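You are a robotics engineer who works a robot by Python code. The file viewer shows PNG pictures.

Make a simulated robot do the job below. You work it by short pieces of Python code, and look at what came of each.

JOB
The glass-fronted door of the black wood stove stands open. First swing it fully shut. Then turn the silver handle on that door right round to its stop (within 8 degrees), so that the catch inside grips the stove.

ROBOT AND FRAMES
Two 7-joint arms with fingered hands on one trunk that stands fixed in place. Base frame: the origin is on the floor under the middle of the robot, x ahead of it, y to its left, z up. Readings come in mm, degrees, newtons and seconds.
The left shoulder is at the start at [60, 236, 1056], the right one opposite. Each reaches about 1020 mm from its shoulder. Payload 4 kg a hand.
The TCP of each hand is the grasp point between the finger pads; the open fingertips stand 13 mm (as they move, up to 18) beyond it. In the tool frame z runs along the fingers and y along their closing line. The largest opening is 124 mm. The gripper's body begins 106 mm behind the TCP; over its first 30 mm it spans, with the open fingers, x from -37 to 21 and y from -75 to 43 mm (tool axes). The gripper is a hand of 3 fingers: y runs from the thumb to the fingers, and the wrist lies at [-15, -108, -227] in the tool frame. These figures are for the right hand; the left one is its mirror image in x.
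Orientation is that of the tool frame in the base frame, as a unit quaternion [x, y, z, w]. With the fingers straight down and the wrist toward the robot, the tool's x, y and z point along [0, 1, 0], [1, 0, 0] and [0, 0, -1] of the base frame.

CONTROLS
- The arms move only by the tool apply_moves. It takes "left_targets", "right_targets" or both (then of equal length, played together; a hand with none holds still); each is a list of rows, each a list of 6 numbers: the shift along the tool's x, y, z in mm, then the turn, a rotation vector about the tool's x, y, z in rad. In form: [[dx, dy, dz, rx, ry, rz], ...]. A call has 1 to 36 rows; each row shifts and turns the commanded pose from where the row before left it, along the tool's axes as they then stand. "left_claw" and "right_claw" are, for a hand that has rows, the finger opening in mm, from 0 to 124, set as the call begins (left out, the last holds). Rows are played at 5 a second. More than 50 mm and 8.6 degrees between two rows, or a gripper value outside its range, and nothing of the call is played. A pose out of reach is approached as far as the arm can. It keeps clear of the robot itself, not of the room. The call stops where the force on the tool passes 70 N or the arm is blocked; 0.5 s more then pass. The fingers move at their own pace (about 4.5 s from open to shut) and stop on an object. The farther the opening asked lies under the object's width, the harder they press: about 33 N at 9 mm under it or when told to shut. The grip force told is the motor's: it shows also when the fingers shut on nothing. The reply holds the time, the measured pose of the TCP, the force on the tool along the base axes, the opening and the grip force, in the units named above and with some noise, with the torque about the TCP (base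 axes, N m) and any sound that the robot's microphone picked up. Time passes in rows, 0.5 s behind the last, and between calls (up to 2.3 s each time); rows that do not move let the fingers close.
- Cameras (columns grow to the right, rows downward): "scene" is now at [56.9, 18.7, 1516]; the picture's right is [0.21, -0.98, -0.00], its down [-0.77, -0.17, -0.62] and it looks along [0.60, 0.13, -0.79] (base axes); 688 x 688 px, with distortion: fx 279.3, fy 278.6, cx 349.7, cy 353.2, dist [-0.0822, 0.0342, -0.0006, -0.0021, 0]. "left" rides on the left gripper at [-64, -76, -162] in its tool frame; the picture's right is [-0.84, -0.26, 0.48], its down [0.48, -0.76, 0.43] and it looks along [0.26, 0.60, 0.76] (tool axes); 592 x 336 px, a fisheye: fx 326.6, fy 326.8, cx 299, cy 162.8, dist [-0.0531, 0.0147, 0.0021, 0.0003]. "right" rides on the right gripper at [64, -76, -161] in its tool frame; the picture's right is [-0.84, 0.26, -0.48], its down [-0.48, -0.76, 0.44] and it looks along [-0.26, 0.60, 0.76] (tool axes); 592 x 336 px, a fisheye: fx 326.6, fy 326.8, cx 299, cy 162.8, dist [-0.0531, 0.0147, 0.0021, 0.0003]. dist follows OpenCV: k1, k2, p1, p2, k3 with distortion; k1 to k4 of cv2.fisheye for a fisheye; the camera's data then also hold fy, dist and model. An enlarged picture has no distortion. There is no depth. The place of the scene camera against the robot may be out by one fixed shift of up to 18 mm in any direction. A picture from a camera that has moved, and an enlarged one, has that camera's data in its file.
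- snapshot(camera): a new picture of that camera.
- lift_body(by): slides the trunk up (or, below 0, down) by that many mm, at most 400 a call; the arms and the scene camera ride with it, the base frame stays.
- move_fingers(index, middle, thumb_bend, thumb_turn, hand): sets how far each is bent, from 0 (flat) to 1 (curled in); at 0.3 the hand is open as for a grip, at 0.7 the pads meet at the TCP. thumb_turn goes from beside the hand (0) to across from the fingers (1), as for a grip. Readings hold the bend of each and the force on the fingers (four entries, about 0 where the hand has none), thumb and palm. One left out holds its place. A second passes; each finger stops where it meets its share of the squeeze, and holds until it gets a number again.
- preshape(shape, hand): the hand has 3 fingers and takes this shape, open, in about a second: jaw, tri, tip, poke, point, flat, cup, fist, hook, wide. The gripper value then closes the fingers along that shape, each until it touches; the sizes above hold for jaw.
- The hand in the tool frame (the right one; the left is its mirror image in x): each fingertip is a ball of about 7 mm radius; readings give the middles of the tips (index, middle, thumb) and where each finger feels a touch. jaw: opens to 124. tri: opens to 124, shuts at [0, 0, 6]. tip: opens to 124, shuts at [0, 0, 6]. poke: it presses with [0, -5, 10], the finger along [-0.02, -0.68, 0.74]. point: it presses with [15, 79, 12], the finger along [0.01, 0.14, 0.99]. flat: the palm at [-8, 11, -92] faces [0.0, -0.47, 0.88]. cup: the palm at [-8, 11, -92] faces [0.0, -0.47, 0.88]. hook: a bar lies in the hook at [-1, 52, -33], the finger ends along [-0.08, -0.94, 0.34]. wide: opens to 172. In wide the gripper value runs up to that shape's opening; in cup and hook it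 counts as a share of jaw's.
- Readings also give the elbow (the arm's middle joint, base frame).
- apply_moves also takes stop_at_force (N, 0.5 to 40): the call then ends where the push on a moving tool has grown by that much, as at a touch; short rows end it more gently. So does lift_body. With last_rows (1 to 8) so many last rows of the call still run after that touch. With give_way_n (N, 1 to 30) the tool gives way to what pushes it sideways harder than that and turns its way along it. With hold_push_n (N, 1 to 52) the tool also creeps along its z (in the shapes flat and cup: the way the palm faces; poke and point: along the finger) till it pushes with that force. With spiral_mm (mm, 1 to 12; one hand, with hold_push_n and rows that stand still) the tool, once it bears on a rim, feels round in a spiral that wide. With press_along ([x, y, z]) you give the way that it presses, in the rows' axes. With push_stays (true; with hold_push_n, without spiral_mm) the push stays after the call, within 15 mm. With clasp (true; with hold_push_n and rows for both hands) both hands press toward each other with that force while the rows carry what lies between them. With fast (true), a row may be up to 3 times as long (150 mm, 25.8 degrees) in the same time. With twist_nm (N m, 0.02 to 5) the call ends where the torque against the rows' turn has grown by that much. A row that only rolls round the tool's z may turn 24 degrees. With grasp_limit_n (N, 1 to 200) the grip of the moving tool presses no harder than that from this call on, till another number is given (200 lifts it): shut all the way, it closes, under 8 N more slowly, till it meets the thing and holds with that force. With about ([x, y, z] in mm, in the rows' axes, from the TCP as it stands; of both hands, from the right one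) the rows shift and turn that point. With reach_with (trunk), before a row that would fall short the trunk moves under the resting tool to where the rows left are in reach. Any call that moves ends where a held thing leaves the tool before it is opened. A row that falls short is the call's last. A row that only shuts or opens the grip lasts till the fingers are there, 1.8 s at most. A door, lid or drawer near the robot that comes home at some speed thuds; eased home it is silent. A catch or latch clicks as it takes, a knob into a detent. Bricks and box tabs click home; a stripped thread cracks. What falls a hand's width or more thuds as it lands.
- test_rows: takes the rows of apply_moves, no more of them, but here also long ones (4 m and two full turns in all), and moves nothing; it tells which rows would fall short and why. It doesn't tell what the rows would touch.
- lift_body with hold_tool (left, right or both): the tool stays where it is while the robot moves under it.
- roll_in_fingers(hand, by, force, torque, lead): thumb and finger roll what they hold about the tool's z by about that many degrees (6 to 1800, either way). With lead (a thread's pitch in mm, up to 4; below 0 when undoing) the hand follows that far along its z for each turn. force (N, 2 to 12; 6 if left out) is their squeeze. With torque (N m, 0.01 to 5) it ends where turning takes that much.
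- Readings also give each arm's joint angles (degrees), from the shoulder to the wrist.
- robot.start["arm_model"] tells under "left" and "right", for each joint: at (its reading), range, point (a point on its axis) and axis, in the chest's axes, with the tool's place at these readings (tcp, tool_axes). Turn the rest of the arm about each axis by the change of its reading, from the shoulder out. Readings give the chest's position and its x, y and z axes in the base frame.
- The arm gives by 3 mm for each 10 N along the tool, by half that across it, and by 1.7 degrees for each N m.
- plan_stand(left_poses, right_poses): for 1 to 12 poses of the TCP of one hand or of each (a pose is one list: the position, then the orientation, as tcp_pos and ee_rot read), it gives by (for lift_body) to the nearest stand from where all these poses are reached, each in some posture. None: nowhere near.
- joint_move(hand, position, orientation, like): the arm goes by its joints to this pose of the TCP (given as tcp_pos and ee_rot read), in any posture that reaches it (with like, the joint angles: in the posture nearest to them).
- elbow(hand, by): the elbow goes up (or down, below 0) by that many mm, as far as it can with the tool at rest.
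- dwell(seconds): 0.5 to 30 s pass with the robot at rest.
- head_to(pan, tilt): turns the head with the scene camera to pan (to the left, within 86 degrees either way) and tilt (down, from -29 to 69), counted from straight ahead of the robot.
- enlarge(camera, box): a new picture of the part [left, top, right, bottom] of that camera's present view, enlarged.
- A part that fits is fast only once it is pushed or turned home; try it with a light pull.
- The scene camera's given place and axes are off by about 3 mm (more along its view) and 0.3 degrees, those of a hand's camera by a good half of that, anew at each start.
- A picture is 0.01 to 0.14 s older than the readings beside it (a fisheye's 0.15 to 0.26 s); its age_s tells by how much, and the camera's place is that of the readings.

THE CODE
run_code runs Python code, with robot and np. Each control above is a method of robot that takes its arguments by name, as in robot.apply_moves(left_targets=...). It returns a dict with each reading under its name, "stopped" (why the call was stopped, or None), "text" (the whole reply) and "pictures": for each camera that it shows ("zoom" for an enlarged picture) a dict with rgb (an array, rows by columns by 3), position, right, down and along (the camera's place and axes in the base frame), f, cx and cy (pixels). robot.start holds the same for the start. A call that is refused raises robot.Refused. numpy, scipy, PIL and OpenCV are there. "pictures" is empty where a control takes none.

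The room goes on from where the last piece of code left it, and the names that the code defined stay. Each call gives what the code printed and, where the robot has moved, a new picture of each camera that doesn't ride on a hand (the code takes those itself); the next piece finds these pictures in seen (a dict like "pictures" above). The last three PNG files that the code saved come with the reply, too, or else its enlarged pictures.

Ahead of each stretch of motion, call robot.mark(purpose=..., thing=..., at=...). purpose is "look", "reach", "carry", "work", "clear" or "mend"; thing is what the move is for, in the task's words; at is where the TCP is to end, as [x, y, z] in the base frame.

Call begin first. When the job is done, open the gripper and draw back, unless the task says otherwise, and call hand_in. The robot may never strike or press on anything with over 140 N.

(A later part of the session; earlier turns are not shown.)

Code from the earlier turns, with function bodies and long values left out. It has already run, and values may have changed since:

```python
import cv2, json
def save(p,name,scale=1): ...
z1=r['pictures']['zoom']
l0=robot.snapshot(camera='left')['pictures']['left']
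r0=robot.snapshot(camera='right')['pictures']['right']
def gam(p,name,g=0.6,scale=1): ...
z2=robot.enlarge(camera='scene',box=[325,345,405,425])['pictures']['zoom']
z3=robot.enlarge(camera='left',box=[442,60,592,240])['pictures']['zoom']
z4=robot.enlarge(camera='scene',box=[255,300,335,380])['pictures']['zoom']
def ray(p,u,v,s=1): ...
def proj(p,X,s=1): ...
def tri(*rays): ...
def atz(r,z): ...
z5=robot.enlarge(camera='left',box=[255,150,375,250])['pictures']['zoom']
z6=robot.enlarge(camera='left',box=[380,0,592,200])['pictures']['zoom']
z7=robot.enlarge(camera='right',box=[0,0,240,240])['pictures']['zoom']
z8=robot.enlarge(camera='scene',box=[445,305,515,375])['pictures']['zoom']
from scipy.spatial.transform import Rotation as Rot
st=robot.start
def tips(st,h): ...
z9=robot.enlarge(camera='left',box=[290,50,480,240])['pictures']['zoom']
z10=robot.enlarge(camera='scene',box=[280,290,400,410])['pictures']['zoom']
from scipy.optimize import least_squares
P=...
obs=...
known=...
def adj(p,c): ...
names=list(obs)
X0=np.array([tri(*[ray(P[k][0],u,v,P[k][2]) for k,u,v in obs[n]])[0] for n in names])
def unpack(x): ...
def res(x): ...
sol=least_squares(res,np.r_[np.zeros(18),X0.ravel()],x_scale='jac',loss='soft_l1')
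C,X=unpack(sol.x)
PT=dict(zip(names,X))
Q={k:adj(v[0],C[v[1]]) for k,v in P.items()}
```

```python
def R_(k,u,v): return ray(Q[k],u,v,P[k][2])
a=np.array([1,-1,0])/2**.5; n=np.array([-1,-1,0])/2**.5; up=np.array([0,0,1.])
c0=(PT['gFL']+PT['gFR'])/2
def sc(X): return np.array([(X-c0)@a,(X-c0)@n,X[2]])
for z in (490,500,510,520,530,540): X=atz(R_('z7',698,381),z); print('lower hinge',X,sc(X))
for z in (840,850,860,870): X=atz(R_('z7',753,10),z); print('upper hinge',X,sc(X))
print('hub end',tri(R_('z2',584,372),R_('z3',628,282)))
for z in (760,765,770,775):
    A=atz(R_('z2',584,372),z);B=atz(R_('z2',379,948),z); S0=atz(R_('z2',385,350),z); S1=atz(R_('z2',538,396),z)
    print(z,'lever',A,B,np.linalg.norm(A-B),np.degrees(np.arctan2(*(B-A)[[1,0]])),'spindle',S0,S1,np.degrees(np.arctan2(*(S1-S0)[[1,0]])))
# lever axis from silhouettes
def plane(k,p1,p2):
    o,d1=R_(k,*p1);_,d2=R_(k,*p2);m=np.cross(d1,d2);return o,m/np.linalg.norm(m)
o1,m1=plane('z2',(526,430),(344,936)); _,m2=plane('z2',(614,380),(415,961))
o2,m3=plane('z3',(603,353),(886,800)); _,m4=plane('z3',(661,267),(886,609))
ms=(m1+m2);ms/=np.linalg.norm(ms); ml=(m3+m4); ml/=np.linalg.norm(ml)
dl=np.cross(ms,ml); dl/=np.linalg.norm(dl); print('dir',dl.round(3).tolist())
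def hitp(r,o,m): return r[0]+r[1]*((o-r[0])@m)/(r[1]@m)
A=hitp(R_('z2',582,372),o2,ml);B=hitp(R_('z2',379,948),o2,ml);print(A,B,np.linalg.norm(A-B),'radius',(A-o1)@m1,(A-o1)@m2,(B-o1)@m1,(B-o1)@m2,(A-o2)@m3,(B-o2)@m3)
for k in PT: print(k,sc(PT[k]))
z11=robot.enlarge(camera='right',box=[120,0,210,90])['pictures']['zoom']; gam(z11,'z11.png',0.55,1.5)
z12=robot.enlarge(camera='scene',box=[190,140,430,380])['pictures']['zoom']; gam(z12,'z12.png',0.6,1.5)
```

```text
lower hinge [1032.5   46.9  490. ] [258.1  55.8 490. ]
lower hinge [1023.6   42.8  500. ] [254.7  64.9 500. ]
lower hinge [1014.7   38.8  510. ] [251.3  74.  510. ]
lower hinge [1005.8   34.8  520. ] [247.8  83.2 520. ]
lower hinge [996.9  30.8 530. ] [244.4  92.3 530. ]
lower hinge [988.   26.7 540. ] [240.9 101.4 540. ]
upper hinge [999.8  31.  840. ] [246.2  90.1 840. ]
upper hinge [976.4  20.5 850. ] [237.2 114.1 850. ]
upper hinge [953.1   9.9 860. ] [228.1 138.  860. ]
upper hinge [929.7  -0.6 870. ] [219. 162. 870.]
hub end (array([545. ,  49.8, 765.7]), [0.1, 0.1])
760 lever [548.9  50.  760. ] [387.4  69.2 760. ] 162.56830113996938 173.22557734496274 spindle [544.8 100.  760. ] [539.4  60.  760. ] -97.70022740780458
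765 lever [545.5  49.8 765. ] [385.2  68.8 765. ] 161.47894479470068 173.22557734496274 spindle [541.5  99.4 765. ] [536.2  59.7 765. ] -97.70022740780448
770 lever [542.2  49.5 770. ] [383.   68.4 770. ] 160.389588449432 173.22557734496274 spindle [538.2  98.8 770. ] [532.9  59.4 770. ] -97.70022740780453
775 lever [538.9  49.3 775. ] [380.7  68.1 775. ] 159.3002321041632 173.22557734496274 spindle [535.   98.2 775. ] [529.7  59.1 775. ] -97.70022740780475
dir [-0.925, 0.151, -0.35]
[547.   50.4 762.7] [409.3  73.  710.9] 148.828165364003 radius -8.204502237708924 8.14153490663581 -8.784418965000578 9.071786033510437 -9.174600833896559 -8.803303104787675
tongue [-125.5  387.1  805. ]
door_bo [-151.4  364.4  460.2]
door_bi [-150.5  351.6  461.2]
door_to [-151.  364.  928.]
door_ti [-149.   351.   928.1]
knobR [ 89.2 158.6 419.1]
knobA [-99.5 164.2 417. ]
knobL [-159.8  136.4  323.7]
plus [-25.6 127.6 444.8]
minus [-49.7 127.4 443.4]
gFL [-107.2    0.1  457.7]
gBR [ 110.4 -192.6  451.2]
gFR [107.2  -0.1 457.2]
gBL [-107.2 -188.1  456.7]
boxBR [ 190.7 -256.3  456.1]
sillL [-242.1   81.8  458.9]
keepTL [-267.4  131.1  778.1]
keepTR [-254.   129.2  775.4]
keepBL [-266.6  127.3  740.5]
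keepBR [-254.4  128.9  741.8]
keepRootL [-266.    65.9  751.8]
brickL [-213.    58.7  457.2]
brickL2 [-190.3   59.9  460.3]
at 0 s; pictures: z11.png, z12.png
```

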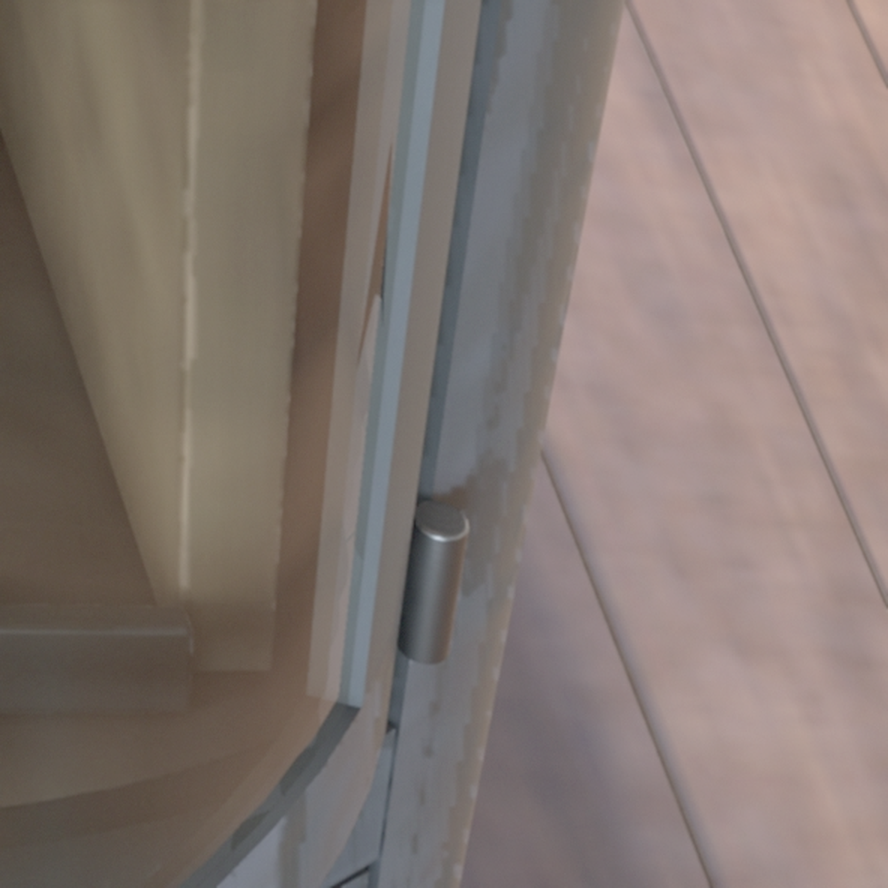

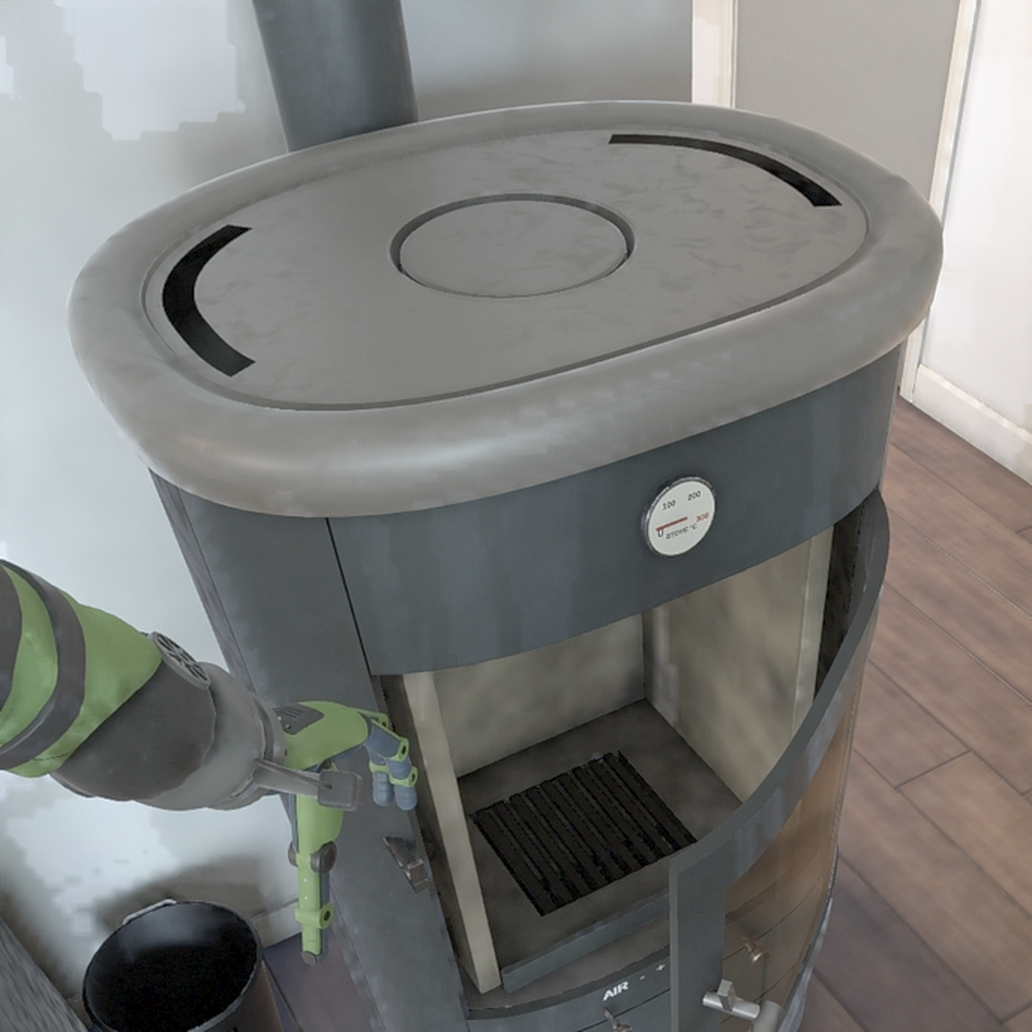

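```python
H=np.array([1001.,32.5,0]); TH0=np.radians(35.6)
def Rz(t): return Rot.from_rotvec([0,0,t])
n_o=Rz(TH0).apply(n); a_o=Rz(TH0).apply(a)
PH0=np.radians(20.3)
dl=-a_o*np.cos(PH0)-up*np.sin(PH0); t_o=-a_o*np.sin(PH0)+up*np.cos(PH0)
# pivot: where spindle plane (scene) meets the lever axis
os_,msp=plane('z2',(385,351),(536,394))
piv=hitp((A,dl),os_,msp); print('pivot',piv,np.linalg.norm(piv-A),np.linalg.norm(piv-B))
def door_pose(p,R,th):  # close by th
    Rr=Rz(-th); return H+Rr.apply(p-H),Rr*R
piv_c,_=door_pose(piv,Rot.identity(),TH0); print('closed pivot',piv_c,sc(piv_c))
def turn_pose(p,R,ph,pv=None,ax=None):
    pv=piv_c if pv is None else pv; ax=n if ax is None else ax
    Rr=Rot.from_rotvec(ax*ph); return pv+Rr.apply(p-pv),Rr*R
def rows_of(p,R,poses):
    rows=[]
    for q,S in poses:
        rows.append([float(v) for v in np.r_[R.inv().apply(q-p),(R.inv()*S).as_rotvec()]]); p,R=q,S
    return rows
def pose(r,h='right'): return np.array(r[h+'_tcp_pos'],float),Rot.from_quat(r[h+'_ee_rot'])
def grasp(sign,tilt,rad=108,zoff=4):
    z=-n_o*np.cos(tilt)-t_o*np.sin(tilt); x=sign*dl; y=np.cross(z,x)
    R=Rot.from_matrix(np.c_[x,y,z]); return piv+rad*dl-zoff*z,R
p0,R0=pose(st)
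for sign,tilt in [(-1,0),(-1,-15),(-1,15),(1,0),(1,30)]:
    g,Rg=grasp(sign,np.radians(tilt))
    pre=g-70*Rg.apply([0,0,1])
    poses=[(pre,Rg),(g,Rg)]+[door_pose(g,Rg,t) for t in np.linspace(0,TH0,7)[1:]]
    gc,Rc=poses[-1]
    poses+=[turn_pose(gc,Rc,t) for t in np.radians(np.linspace(0,80,9)[1:])]
    r=robot.test_rows(right_targets=rows_of(p0,R0,poses))
    print(sign,tilt,g,gc,poses[-2][0],r['text'])
```

```text
pivot [539.   51.7 759.7] 8.593799554640759 140.2343760603627
closed pivot [636.6 317.  759.7] [-212.9  144.7  759.7]
-1 0 [438.4  64.3 722.2] [562.1 385.8 722.2] [634.1 313.8 651.7] every row is in reach
right fingertips at the last pose, as now bent (base frame): [[697.0, 256.0, 673.0], [699.0, 254.0, 656.0], [600.0, 349.0, 640.0]]
-1 -15 [438.8  64.4 721.2] [562.5 385.7 721.2] [635.  313.2 651.7] every row is in reach
right fingertips at the last pose, as now bent (base frame): [[708.0, 271.0, 673.0], [710.0, 268.0, 656.0], [590.0, 334.0, 641.0]]
-1 15 [438.1  64.5 723.2] [561.9 386.2 723.2] [633.5 314.6 651.7] right hand would fall short: row 15, 16 (row 15: joint 2 at its end (1 is at the shoulder); short by 9.0 mm and 5.0 degrees; the last pose is in reach with the trunk moved by -100.0 mm; with reach_with the robot looks for a place from which the rows are in reach)
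right fingertips at the last pose, as now bent (base frame): [[683.0, 245.0, 674.0], [686.0, 243.0, 657.0], [614.0, 360.0, 642.0]]
1 0 [438.4  64.3 722.2] [562.1 385.8 722.2] [634.1 313.8 651.7] every row is in reach
right fingertips at the last pose, as now bent (base frame): [[603.0, 350.0, 632.0], [601.0, 352.0, 649.0], [696.0, 253.0, 665.0]]
1 30 [437.8  65.  724.1] [562.  386.7 724.1] [633.1 315.6 651.7] every row is in reach
right fingertips at the last pose, as now bent (base frame): [[634.0, 367.0, 635.0], [632.0, 369.0, 651.0], [665.0, 235.0, 664.0]]
at 0 s; pictures: scene
```

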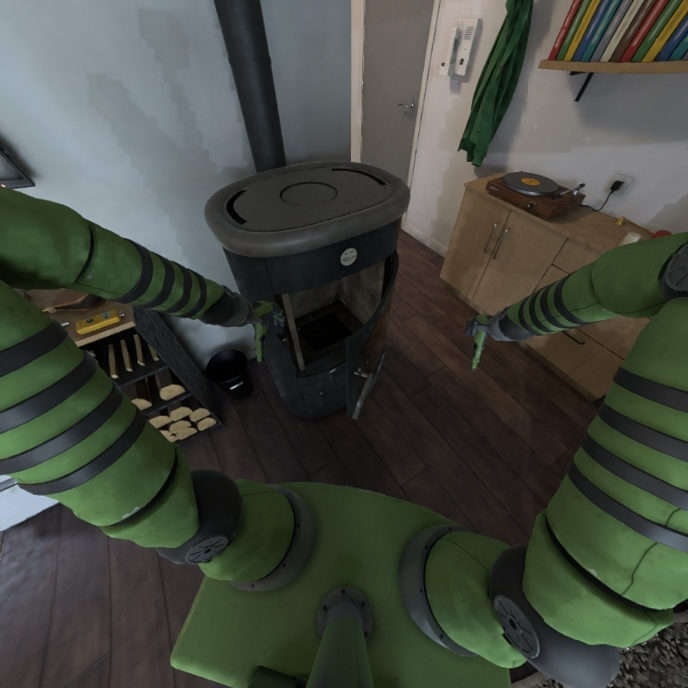

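```python
AM=st['arm_model']; CH=np.array(st['chest position']); CA=np.array(st['chest axes'])
def fk(q,h='right'):
    m=AM[h]; R=Rot.identity(); t=np.zeros(3); pts=[]
    for i in range(7):
        p=R.apply(m['point'][i])+t; ax=R.apply(m['axis'][i]); pts.append(p)
        Ri=Rot.from_rotvec(ax/np.linalg.norm(ax)*np.radians(q[i]-m['at'][i]))
        t=Ri.apply(t-p)+p; R=Ri*R
    Rc=Rot.from_matrix(CA.T)
    return Rc.apply(R.apply(m['tcp'])+t)+CH, Rc*R*Rot.from_matrix(np.array(m['tool_axes']).T), Rc.apply(np.array(pts))+CH
def ik(p,R,q0,h='right'):
    lo,hi=np.array(AM[h]['range']).T; mid=(lo+hi)/2
    def f(q):
        pp,RR,_=fk(q,h); return np.r_[pp-p,300*(RR*R.inv()).as_rotvec(),0.03*(q-q0),0.8*((q-mid)/(hi-mid))**3]
    s=least_squares(f,np.clip(q0,lo+.1,hi-.1),bounds=(lo,hi)); return s.x,np.linalg.norm(s.fun[:6])
from scipy.spatial.transform import Slerp
def interp(p0,R0,p1,R1,N):
    return [(p0+(p1-p0)*s,R0*Rot.from_rotvec((R0.inv()*R1).as_rotvec()*s)) for s in np.linspace(0,1,N+1)[1:]]
def segd(p,a_,b_):
    s=np.clip((p-a_)@(b_-a_)/((b_-a_)@(b_-a_)),0,1); return np.linalg.norm(p-a_-s*(b_-a_))
Lpts=list(tips(st,'left'))+[np.array(l0['position'])]
for sign,tilt in [(-1,0),(-1,-15),(1,0),(1,25)]:
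    g,Rg=grasp(sign,np.radians(tilt))
    pre=g-70*Rg.apply([0,0,1])
    poses=interp(p0,R0,pre,Rg,6)+[(g,Rg)]+[door_pose(g,Rg,t) for t in np.linspace(0,TH0,4)[1:]]
    gc,Rc=poses[-1]
    poses+=[turn_pose(gc,Rc,t) for t in np.radians([25,50,70,90])]
    q=np.array(AM['right']['at']); print(sign,tilt,np.degrees((R0.inv()*Rg).magnitude()))
    for i,(p,R) in enumerate(poses):
        q,e=ik(p,R,q); pts=fk(q)[2]; w=p+R.apply([-15,-108,-227]); cam=p+R.apply([64,-76,-161])
        if i>=5: print(i,q.round(0),round(e,1),'elbow',pts[3].round(0),'wrist',w.round(0),'dL',round(min(min(segd(x,pts[3],w),segd(x,w,p)) for x in Lpts)),'dcam',round(min(np.linalg.norm(x-cam) for x in Lpts)))
```

```text
-1 0 113.89473134763703
5 [ 65.  85.  43. 135.  19. -23.  15.] 0.0 elbow [ 255. -563.  940.] wrist [ 339. -220.  818.] dL 387 dcam 509
6 [ 56.  93.  45. 132.  18. -32.  18.] 0.0 elbow [ 302. -512.  901.] wrist [ 351. -151.  818.] dL 330 dcam 442
7 [ 43. 111.  49. 126.   6. -56.  31.] 0.0 elbow [ 345. -386.  821.] wrist [327. -14. 818.] dL 250 dcam 329
8 [ 19. 118.  56. 109.   3. -68.  48.] 0.0 elbow [ 392. -242.  834.] wrist [332. 126. 818.] dL 191 dcam 220
9 [ -5. 118.  62.  83.  10. -69.  61.] 0.0 elbow [ 398. -103.  888.] wrist [365. 262. 818.] dL 128 dcam 140
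10 [-13. 116.  49.  74.   7. -76.  59.] 0.0 elbow [391. -66. 909.] wrist [358. 269. 748.] dL 189 dcam 158
11 [-19. 116.  36.  65.   4. -82.  53.] 0.0 elbow [377. -39. 911.] wrist [372. 255. 680.] dL 239 dcam 191
12 [-22. 117.  25.  58.   3. -86.  47.] 0.0 elbow [367. -27. 906.] wrist [397. 230. 636.] dL 270 dcam 221
13 [-23. 118.  15.  52.   1. -90.  40.] 0.0 elbow [363. -26. 900.] wrist [432. 195. 607.] dL 278 dcam 250
-1 -15 120.74259640142998
5 [ 67.  91.  39. 123.  46.   0. -20.] 0.0 elbow [ 235. -556.  897.] wrist [ 364. -242.  742.] dL 396 dcam 539
6 [ 66. 102.  46. 124.  41. -13. -17.] 0.0 elbow [ 240. -516.  837.] wrist [ 369. -175.  759.] dL 331 dcam 470
7 [ 55. 118.  46. 120.  -3. -33.  25.] 0.1 elbow [ 277. -408.  769.] wrist [340. -40. 759.] dL 250 dcam 362
8 [ 24. 118.  49. 106. -17. -53.  60.] 0.0 elbow [ 381. -268.  821.] wrist [339.  97. 759.] dL 208 dcam 260
9 [ -2. 118.  54.  82.  -9. -60.  76.] 0.0 elbow [ 399. -120.  878.] wrist [367. 232. 759.] dL 179 dcam 185
10 [ -9. 115.  42.  75. -11. -67.  69.] 0.0 elbow [399. -94. 899.] wrist [375. 223. 704.] dL 231 dcam 203
11 [-13. 114.  30.  69. -11. -73.  60.] 0.0 elbow [397. -78. 910.] wrist [400. 198. 659.] dL 260 dcam 226
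12 [-15. 112.  22.  65. -12. -77.  52.] 0.0 elbow [398. -71. 919.] wrist [428. 171. 636.] dL 273 dcam 241
13 [-17. 110.  13.  64. -13. -81.  42.] 0.0 elbow [403. -70. 933.] wrist [460. 139. 629.] dL 278 dcam 250
1 0 126.39267928059816
5 [  22.   89.    0.   96. -117. -102.  -27.] 0.0 elbow [ 431. -362.  978.] wrist [ 441. -237.  626.] dL 387 dcam 570
6 [  18.   92.    6.   93. -113.  -97.  -26.] 0.0 elbow [ 437. -329.  963.] wrist [ 452. -168.  626.] dL 330 dcam 511
7 [  14.  100.   16.   92. -100.  -87.  -37.] 0.0 elbow [ 436. -274.  926.] wrist [423. -51. 626.] dL 250 dcam 412
8 [  6. 110.  26.  81. -88. -81. -45.] 0.0 elbow [ 421. -194.  890.] wrist [418.  70. 626.] dL 207 dcam 333
9 [-12. 118.  30.  57. -68. -82. -44.] 0.0 elbow [384. -76. 884.] wrist [438. 189. 626.] dL 201 dcam 292
10 [-13. 114.  19.  55. -71. -76. -55.] 0.0 elbow [395. -81. 902.] wrist [481. 146. 618.] dL 237 dcam 348
11 [-14. 109.  10.  58. -73. -69. -67.] 0.0 elbow [412. -90. 935.] wrist [523. 104. 636.] dL 264 dcam 370
12 [-16. 103.   4.  62. -73. -61. -79.] 0.0 elbow [425. -94. 975.] wrist [550.  77. 667.] dL 274 dcam 373
13 [-18.  96.  -2.  68. -70. -53. -92.] 0.0 elbow [ 432.  -91. 1023.] wrist [568.  59. 710.] dL 273 dcam 366
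1 25 110.159733433596
5 [ 14.  71.  -4. 121. -99. -83. -35.] 0.0 elbow [ 436. -360. 1108.] wrist [ 391. -247.  755.] dL 366 dcam 535
6 [ 12.  78.   1. 114. -94. -79. -35.] 0.0 elbow [ 449. -325. 1072.] wrist [ 411. -186.  727.] dL 329 dcam 488
7 [  6.  86.  12. 113. -72. -75. -49.] 0.0 elbow [ 458. -260. 1033.] wrist [379. -60. 727.] dL 248 dcam 376
8 [ -3.  96.  23. 102. -52. -74. -58.] 0.0 elbow [ 451. -177.  996.] wrist [373.  70. 727.] dL 206 dcam 278
9 [-14. 105.  31.  80. -38. -71. -62.] 0.0 elbow [420. -87. 967.] wrist [395. 198. 727.] dL 196 dcam 222
10 [-18. 105.  22.  76. -36. -70. -76.] 0.0 elbow [412. -64. 974.] wrist [410. 183. 693.] dL 232 dcam 286
11 [-22. 104.  12.  73. -34. -68. -90.] 0.0 elbow [406. -49. 981.] wrist [434. 159. 672.] dL 257 dcam 339
12 [ -24.  103.    5.   72.  -32.  -67. -103.] 0.0 elbow [403. -41. 991.] wrist [457. 136. 667.] dL 268 dcam 359
13 [ -27.  101.   -3.   72.  -28.  -65. -116.] 0.0 elbow [ 401.  -32. 1007.] wrist [479. 114. 673.] dL 272 dcam 364
at 0 s; pictures: none, as the robot has not moved
```

```python
TILT=np.radians(18)
g,Rg=grasp(1,TILT); zg=Rg.apply([0,0,1]); pre=g-55*zg
def ease(s): return s*s*(3-2*s)
N=22; rv=(R0.inv()*Rg).as_rotvec(); c1=pre-110*zg
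path=[]
for s in ease(np.linspace(0,1,N+1)[1:]):
    path.append(((1-s)**2*p0+2*s*(1-s)*c1+s*s*pre,R0*Rot.from_rotvec(rv*s)))
rows=rows_of(p0,R0,path)
print(np.linalg.norm(np.array(rows)[:,:3],axis=1).max(),np.degrees(np.linalg.norm(np.array(rows)[:,3:],axis=1)).max())
rest=[(g,Rg)]+[door_pose(g,Rg,t) for t in np.linspace(0,TH0+0.02,6)[1:]]
gc,Rc=door_pose(g,Rg,TH0); rest+=[turn_pose(gc,Rc,t) for t in np.radians([15,30,45,60,75,90,100])]
tt=robot.test_rows(right_targets=rows_of(p0,R0,path+rest))['text']; print(tt)
def show(r,h='right'):
    print('t',r['clock'],'stopped',r['stopped'])
    for k in ('tcp_pos','ee_rot','ft_force','torque','grip_width','gripper_force','finger forces','fingertips','joint angles'): print(' ',k,r.get(h+'_'+k))
    for l in r['text'].split('\n'):
        if not l.startswith(('left_','right_','clock','chest axes','head pan','trunk')) or 'touch' in l: print('  >',l)
if tt.startswith('every row'):
    robot.mark(purpose='reach',thing='silver handle of the stove door',at=g.tolist())
    r=robot.apply_moves(right_targets=rows,right_claw=56); show(r); cmd=path[-1]; print(pre, r['left_tcp_pos'])
    r1=robot.snapshot(camera='right')['pictures']['right']; gam(r1,'r1.png',0.6,2)
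    print(proj(r1,np.array([A,piv,piv+108*dl,B]),2))
```

```text
27.551856081903626 7.785782509073801
right hand would fall short: row 9, 10 (row 9: joint 4 at its end (1 is at the shoulder); short by 7.0 mm and 1.0 degrees; another posture of the arm reaches the last pose; with reach_with the robot looks for a place from which the rows are in reach)
right fingertips at the last pose, as now bent (base frame): [[653.0, 330.0, 626.0], [647.0, 336.0, 641.0], [697.0, 221.0, 699.0]]
at 0 s; pictures: scene
```

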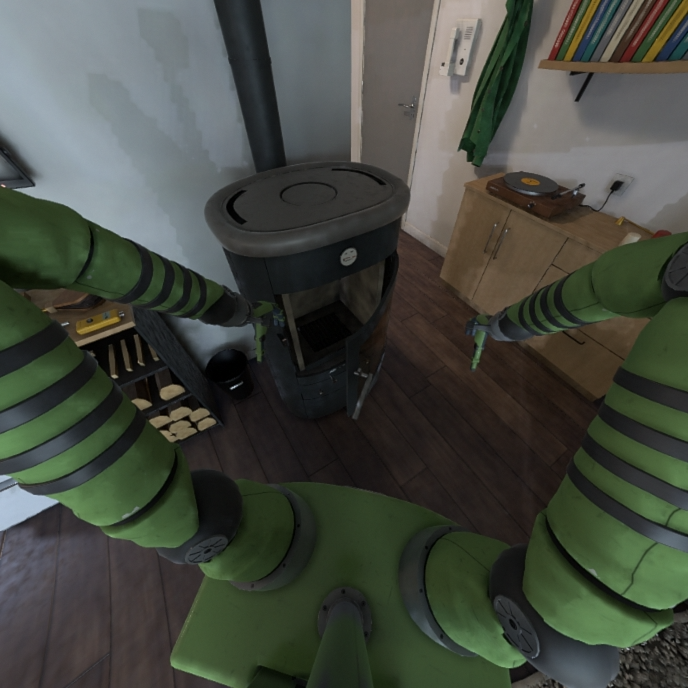

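```python
b1=p0+np.array([-30,35,-55]); b2=pre-70*zg+np.array([25,0,0])
path=[]
for s in ease(np.linspace(0,1,N+1)[1:]):
    path.append(((1-s)**3*p0+3*s*(1-s)**2*b1+3*s*s*(1-s)*b2+s**3*pre,R0*Rot.from_rotvec(rv*s)))
rows=rows_of(p0,R0,path)
tt=robot.test_rows(right_targets=rows_of(p0,R0,path+rest))['text']; print(tt)
if tt.startswith('every row'):
    robot.mark(purpose='reach',thing='silver handle of the stove door',at=g.tolist())
    r=robot.apply_moves(right_targets=rows,right_claw=56); show(r); cmd=path[-1]; print(pre, r['left_tcp_pos'])
    r1=robot.snapshot(camera='right')['pictures']['right']; gam(r1,'r1.png',0.6,2)
    print(proj(r1,np.array([A,piv,piv+108*dl,B]),2))
    s1=robot.enlarge(camera='scene',box=[330,350,440,460])['pictures']['zoom']; gam(s1,'s1.png',0.7,1.5)
```

```text
every row is in reach
right fingertips at the last pose, as now bent (base frame): [[653.0, 330.0, 627.0], [647.0, 336.0, 641.0], [698.0, 221.0, 699.0]]
t 5.3 stopped None
  tcp_pos [423.0, 13.4, 740.2]
  ee_rot [-0.037, 0.802, 0.565, 0.19]
  ft_force [-0.4, 0.2, -0.8]
  torque [0.02, 0.0, 0.0]
  grip_width 57.2
  gripper_force 0.0
  finger forces [0.0, 0.0, 0.0, 0.0, 0.1, 0.0]
  fingertips [[7.6, 34.8, 4.9], [-8.9, 34.4, 4.1], [-0.8, -36.6, 6.9]]
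  joint angles [24.1, 77.0, 4.9, 114.1, -109.0, -79.6, -31.1]
  > right joints allow a turn about the tool's z of: [220.0, -190.0]
  > chest position: [2.2, 1.2, 1056.4]
[423.7  13.9 739.3] [491.4, 329.4, 921.5]
[[738.5 615.9]
 [724.1 610.8]
 [501.2 519.6]
 [422.9 482.1]]
at 5 s; pictures: scene, r1.png, s1.png
```

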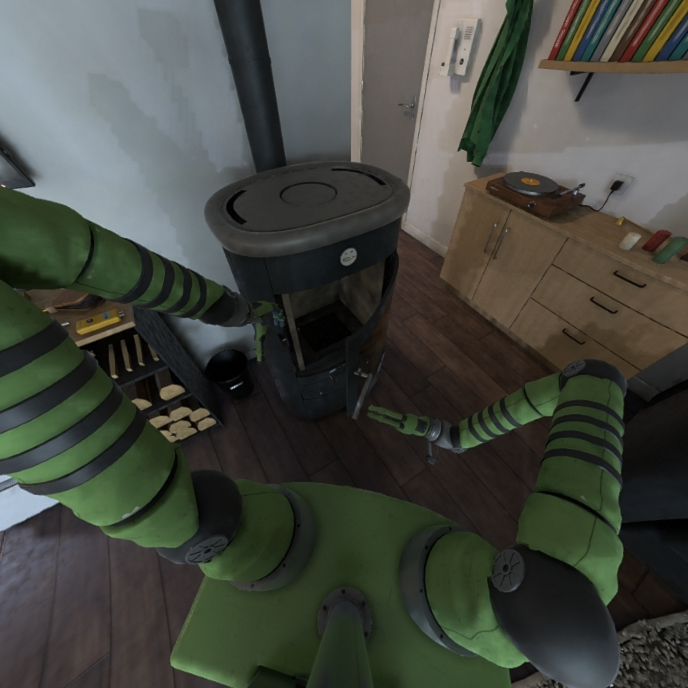

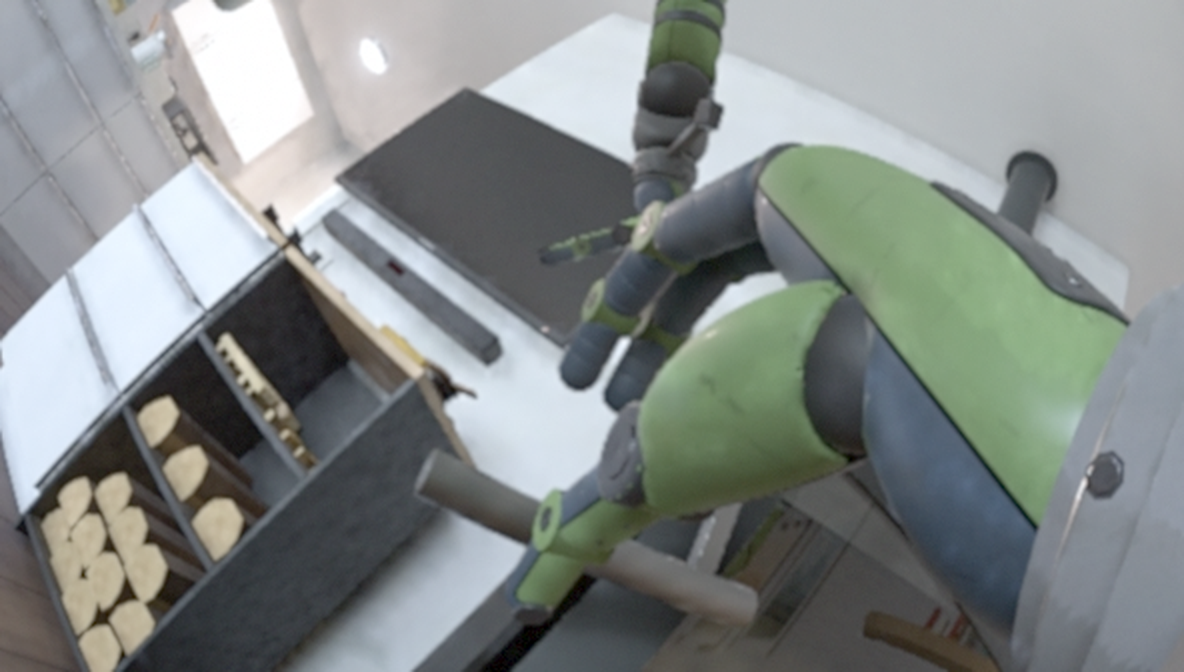

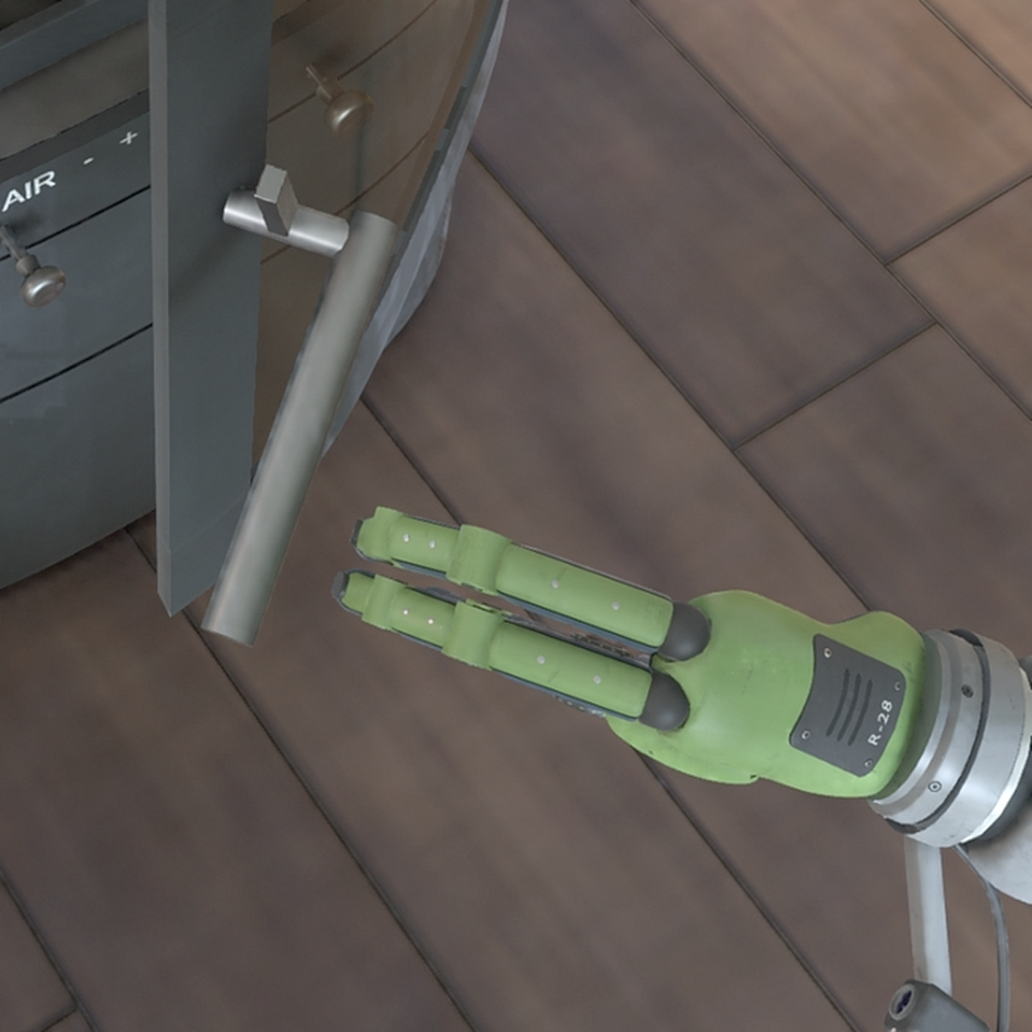

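```python
print(A,tri(ray(r1,749,607,2),R_('z2',582,372),R_('z3',628,282)))
print(B,tri(ray(r1,427,473,2),R_('z2',379,948)))
print(proj(r1,tips(r,'right'),2))
print(proj(adj(s1,C['S']),tips(r,'right'),1.5))
r1z=robot.enlarge(camera='right',box=[195,140,391,336])['pictures']['zoom']; gam(r1z,'r1z.png',0.6,2)
print(proj(r1z,np.array([A,piv,B]),2),proj(r1z,tips(r,'right'),2))
```

```text
[547.   50.4 762.7] (array([545.1,  49.4, 767. ]), [2.3, 1.1, 1.2])
[409.3  73.  710.9] (array([407.8,  72.8, 714.3]), [0.0, 0.0])
[[577.6 377.9]
 [621.4 401.3]
 [530.9 597.8]]
[[358.4 589.7]
 [378.4 540.3]
 [436.2 609. ]]
[[1029.7  952.1]
 [ 986.3  932.1]
 [ 155.3  550.6]] [[577.4 261.5]
 [690.5 322.5]
 [443.7 881. ]]
at 5 s; pictures: r1z.png
```

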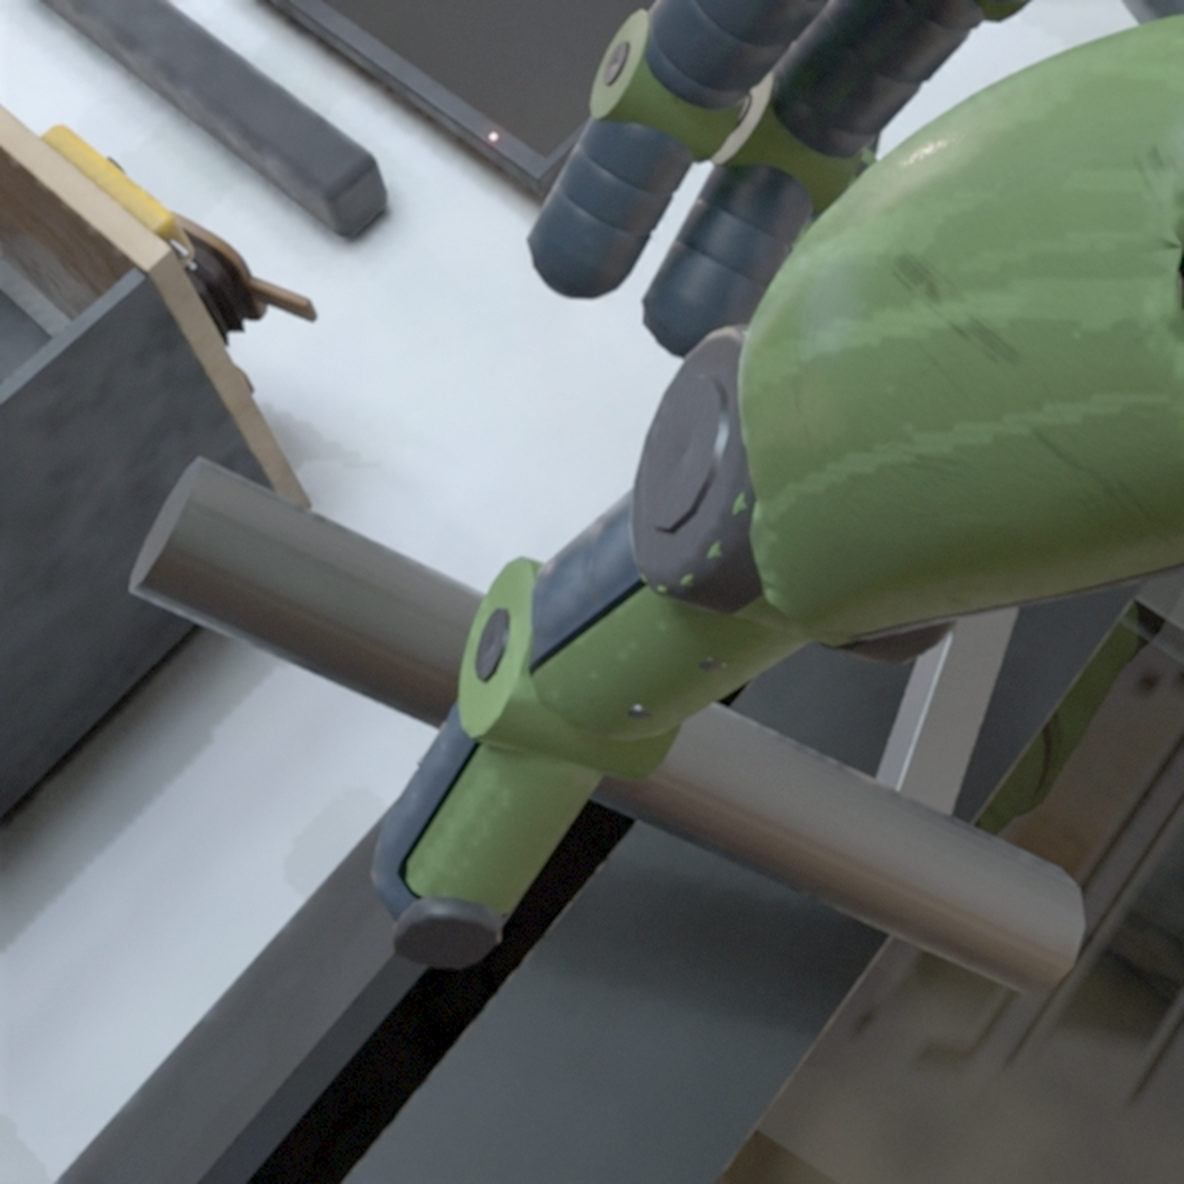

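```python
dlt=np.array([-1,-0.3,2.]); piv=piv+dlt; A=A+dlt; B=B+dlt
g,Rg=grasp(1,TILT,rad=107,zoff=4)
path=[(cmd[0]+(g-cmd[0])*s,Rg) for s in ease(np.linspace(0,1,7)[1:])]
r=robot.apply_moves(right_targets=rows_of(*cmd,path),right_claw=38); cmd=path[-1]; show(r)
if r['stopped'] is None and np.linalg.norm(r['right_ft_force'])<4:
    r=robot.apply_moves(right_targets=[[0]*6]*2,right_claw=6); show(r)
print(g)
r2=robot.enlarge(camera='right',box=[165,140,361,336])['pictures']['zoom']; gam(r2,'r2.png',0.6,1.5)
s2=robot.enlarge(camera='scene',box=[325,345,405,425])['pictures']['zoom']; gam(s2,'s2.png',0.7,1.5)
```

```text
t 6.9 stopped None
  tcp_pos [437.4, 62.7, 725.8]
  ee_rot [-0.037, 0.802, 0.565, 0.189]
  ft_force [-0.2, 1.1, 0.5]
  torque [0.0, 0.0, -0.01]
  grip_width 37.8
  gripper_force 0.0
  finger forces [0.0, 0.1, 0.0, 0.0, 0.0, 0.1]
  fingertips [[8.0, 24.6, 4.6], [-9.1, 26.1, 4.4], [0.0, -26.8, 7.5]]
  joint angles [20.8, 81.6, 8.1, 109.8, -105.1, -76.9, -31.1]
  > right joints allow a turn about the tool's z of: [360.0, -190.0]
  > chest position: [2.3, 1.4, 1056.4]
t 8.3 stopped None
  tcp_pos [437.2, 63.5, 726.0]
  ee_rot [-0.036, 0.803, 0.564, 0.19]
  ft_force [-1.3, -0.9, 0.1]
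  torque [0.04, 0.06, -0.02]
  grip_width 16.8
  gripper_force 32.7
  finger forces [16.3, 8.8, 0.0, 0.0, 28.2, 0.0]
  fingertips [[6.9, 13.0, 2.8], [-8.8, 13.9, 2.5], [-1.4, -14.4, 7.6]]
  joint angles [20.9, 81.8, 8.1, 109.8, -105.0, -76.9, -31.2]
  > right_touch: [[6.9, 9.2, 5.4], [-9.2, 9.1, 5.0], [0.1, -8.0, 5.6]]
  > right joints allow a turn about the tool's z of: [360.0, -190.0]
  > chest position: [2.4, 1.3, 1056.4]
[438.   64.1 725.7]
at 8 s; pictures: scene, r2.png, s2.png
```

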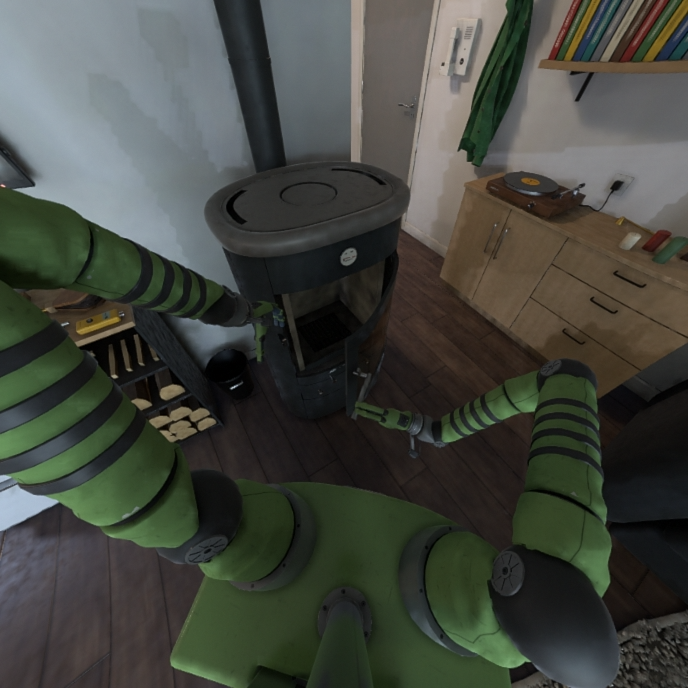

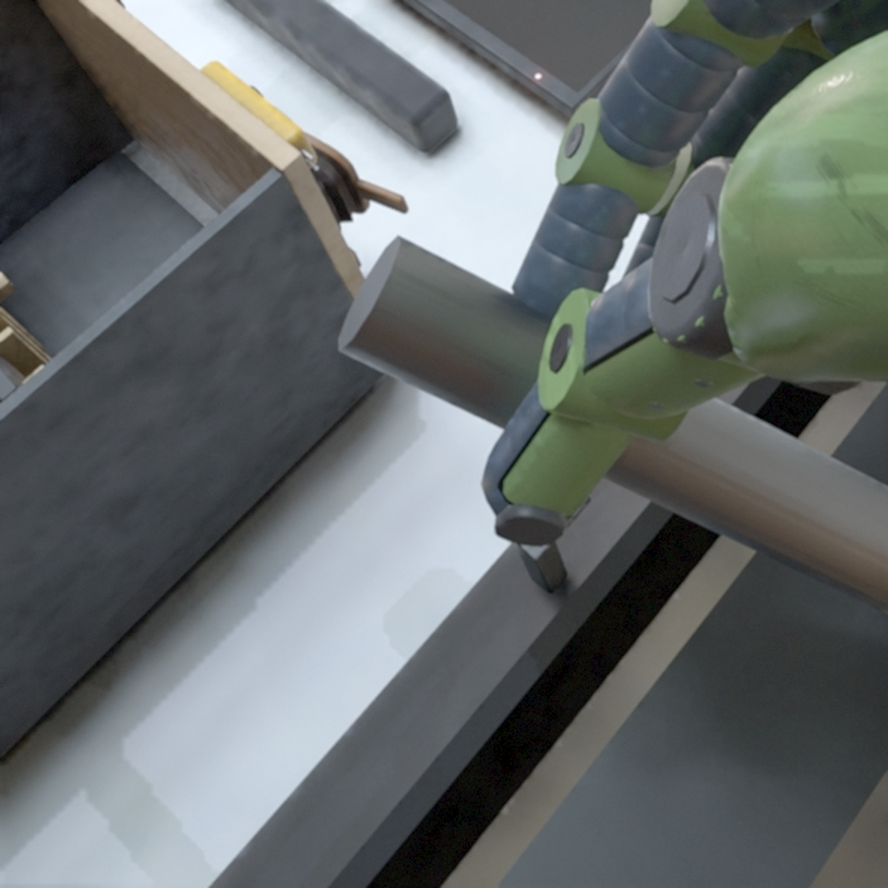

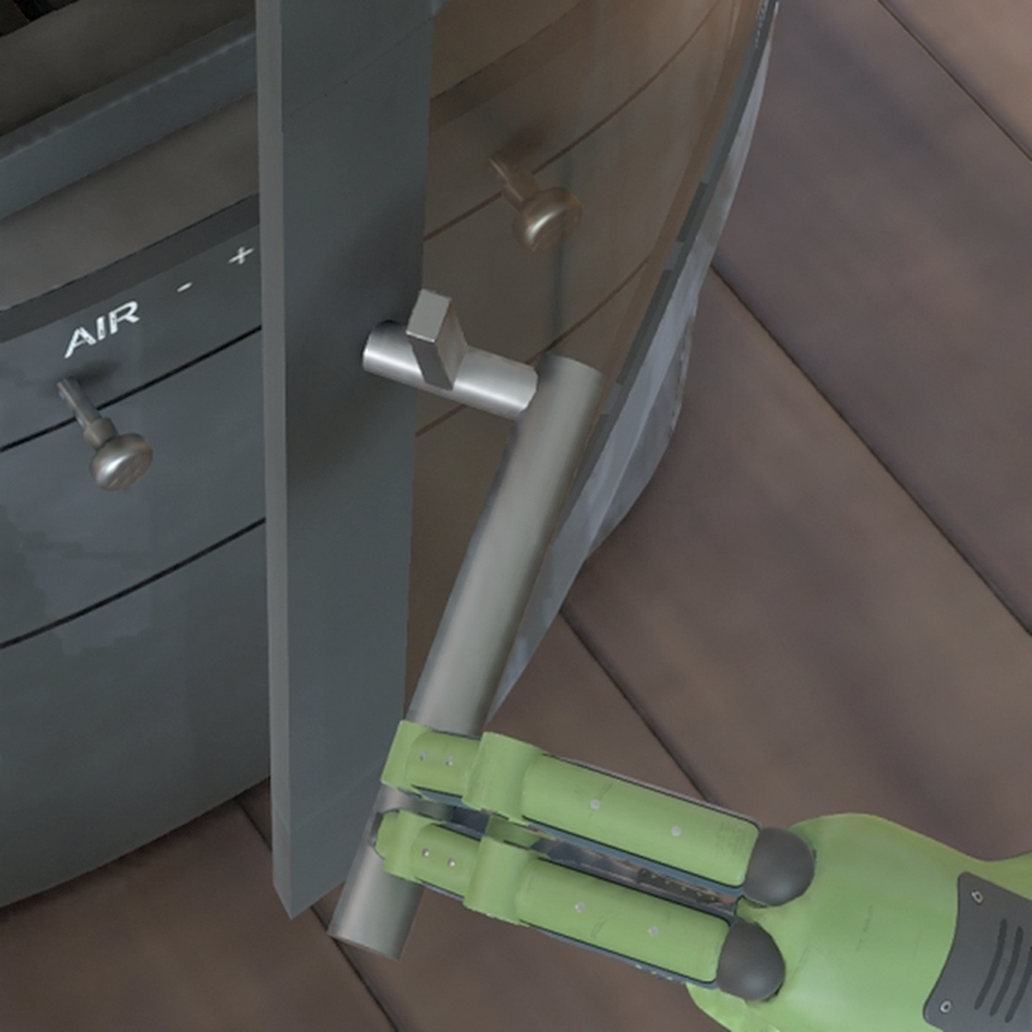

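```python
gc,Rc=door_pose(g,Rg,TH0)
robot.mark(purpose='work',thing='stove door: swing it shut',at=gc.tolist())
th=np.radians(32.0)
path=[door_pose(g,Rg,th*s) for s in ease(np.linspace(0,1,25)[1:])]
r=robot.apply_moves(right_targets=rows_of(*cmd,path)); cmd=path[-1]; show(r); print(cmd[0], r['left_ft_force'])
F=np.array(r['right_ft_force']); print('F a,n,z',F@a,F@n,F[2])
l3=robot.enlarge(camera='left',box=[240,100,440,300])['pictures']['zoom']; gam(l3,'l3.png',0.6,1.5)
r3=robot.enlarge(camera='right',box=[165,140,361,336])['pictures']['zoom']; gam(r3,'r3.png',0.6,1.5)
s3=robot.enlarge(camera='scene',box=[250,275,370,395])['pictures']['zoom']; gam(s3,'s3.png',0.7,1.5)
```

```text
t 13.5 stopped None
  tcp_pos [538.6, 357.6, 725.5]
  ee_rot [0.186, 0.783, 0.49, 0.335]
  ft_force [-3.5, 1.9, -0.1]
  torque [0.06, 0.05, -0.02]
  grip_width 16.0
  gripper_force 32.9
  finger forces [17.6, 9.6, 0.0, 0.0, 27.9, 0.0]
  fingertips [[7.5, 13.5, 3.8], [-10.5, 13.8, 3.6], [-1.4, -14.4, 7.6]]
  joint angles [-1.5, 109.0, 35.5, 84.6, -57.7, -68.5, -62.8]
  > right_touch: [[8.4, 10.3, 5.0], [-8.5, 9.8, 5.8], [-0.5, -8.2, 5.8]]
  > right joints allow a turn about the tool's z of: [290.0, -180.0]
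  > chest position: [1.8, 1.5, 1055.0]
[540.3 357.7 725.7] [0.0, 1.0, -0.4]
F a,n,z -3.818376618407356 1.1313708498984758 -0.1
at 13 s; pictures: scene, l3.png, r3.png, s3.png
```

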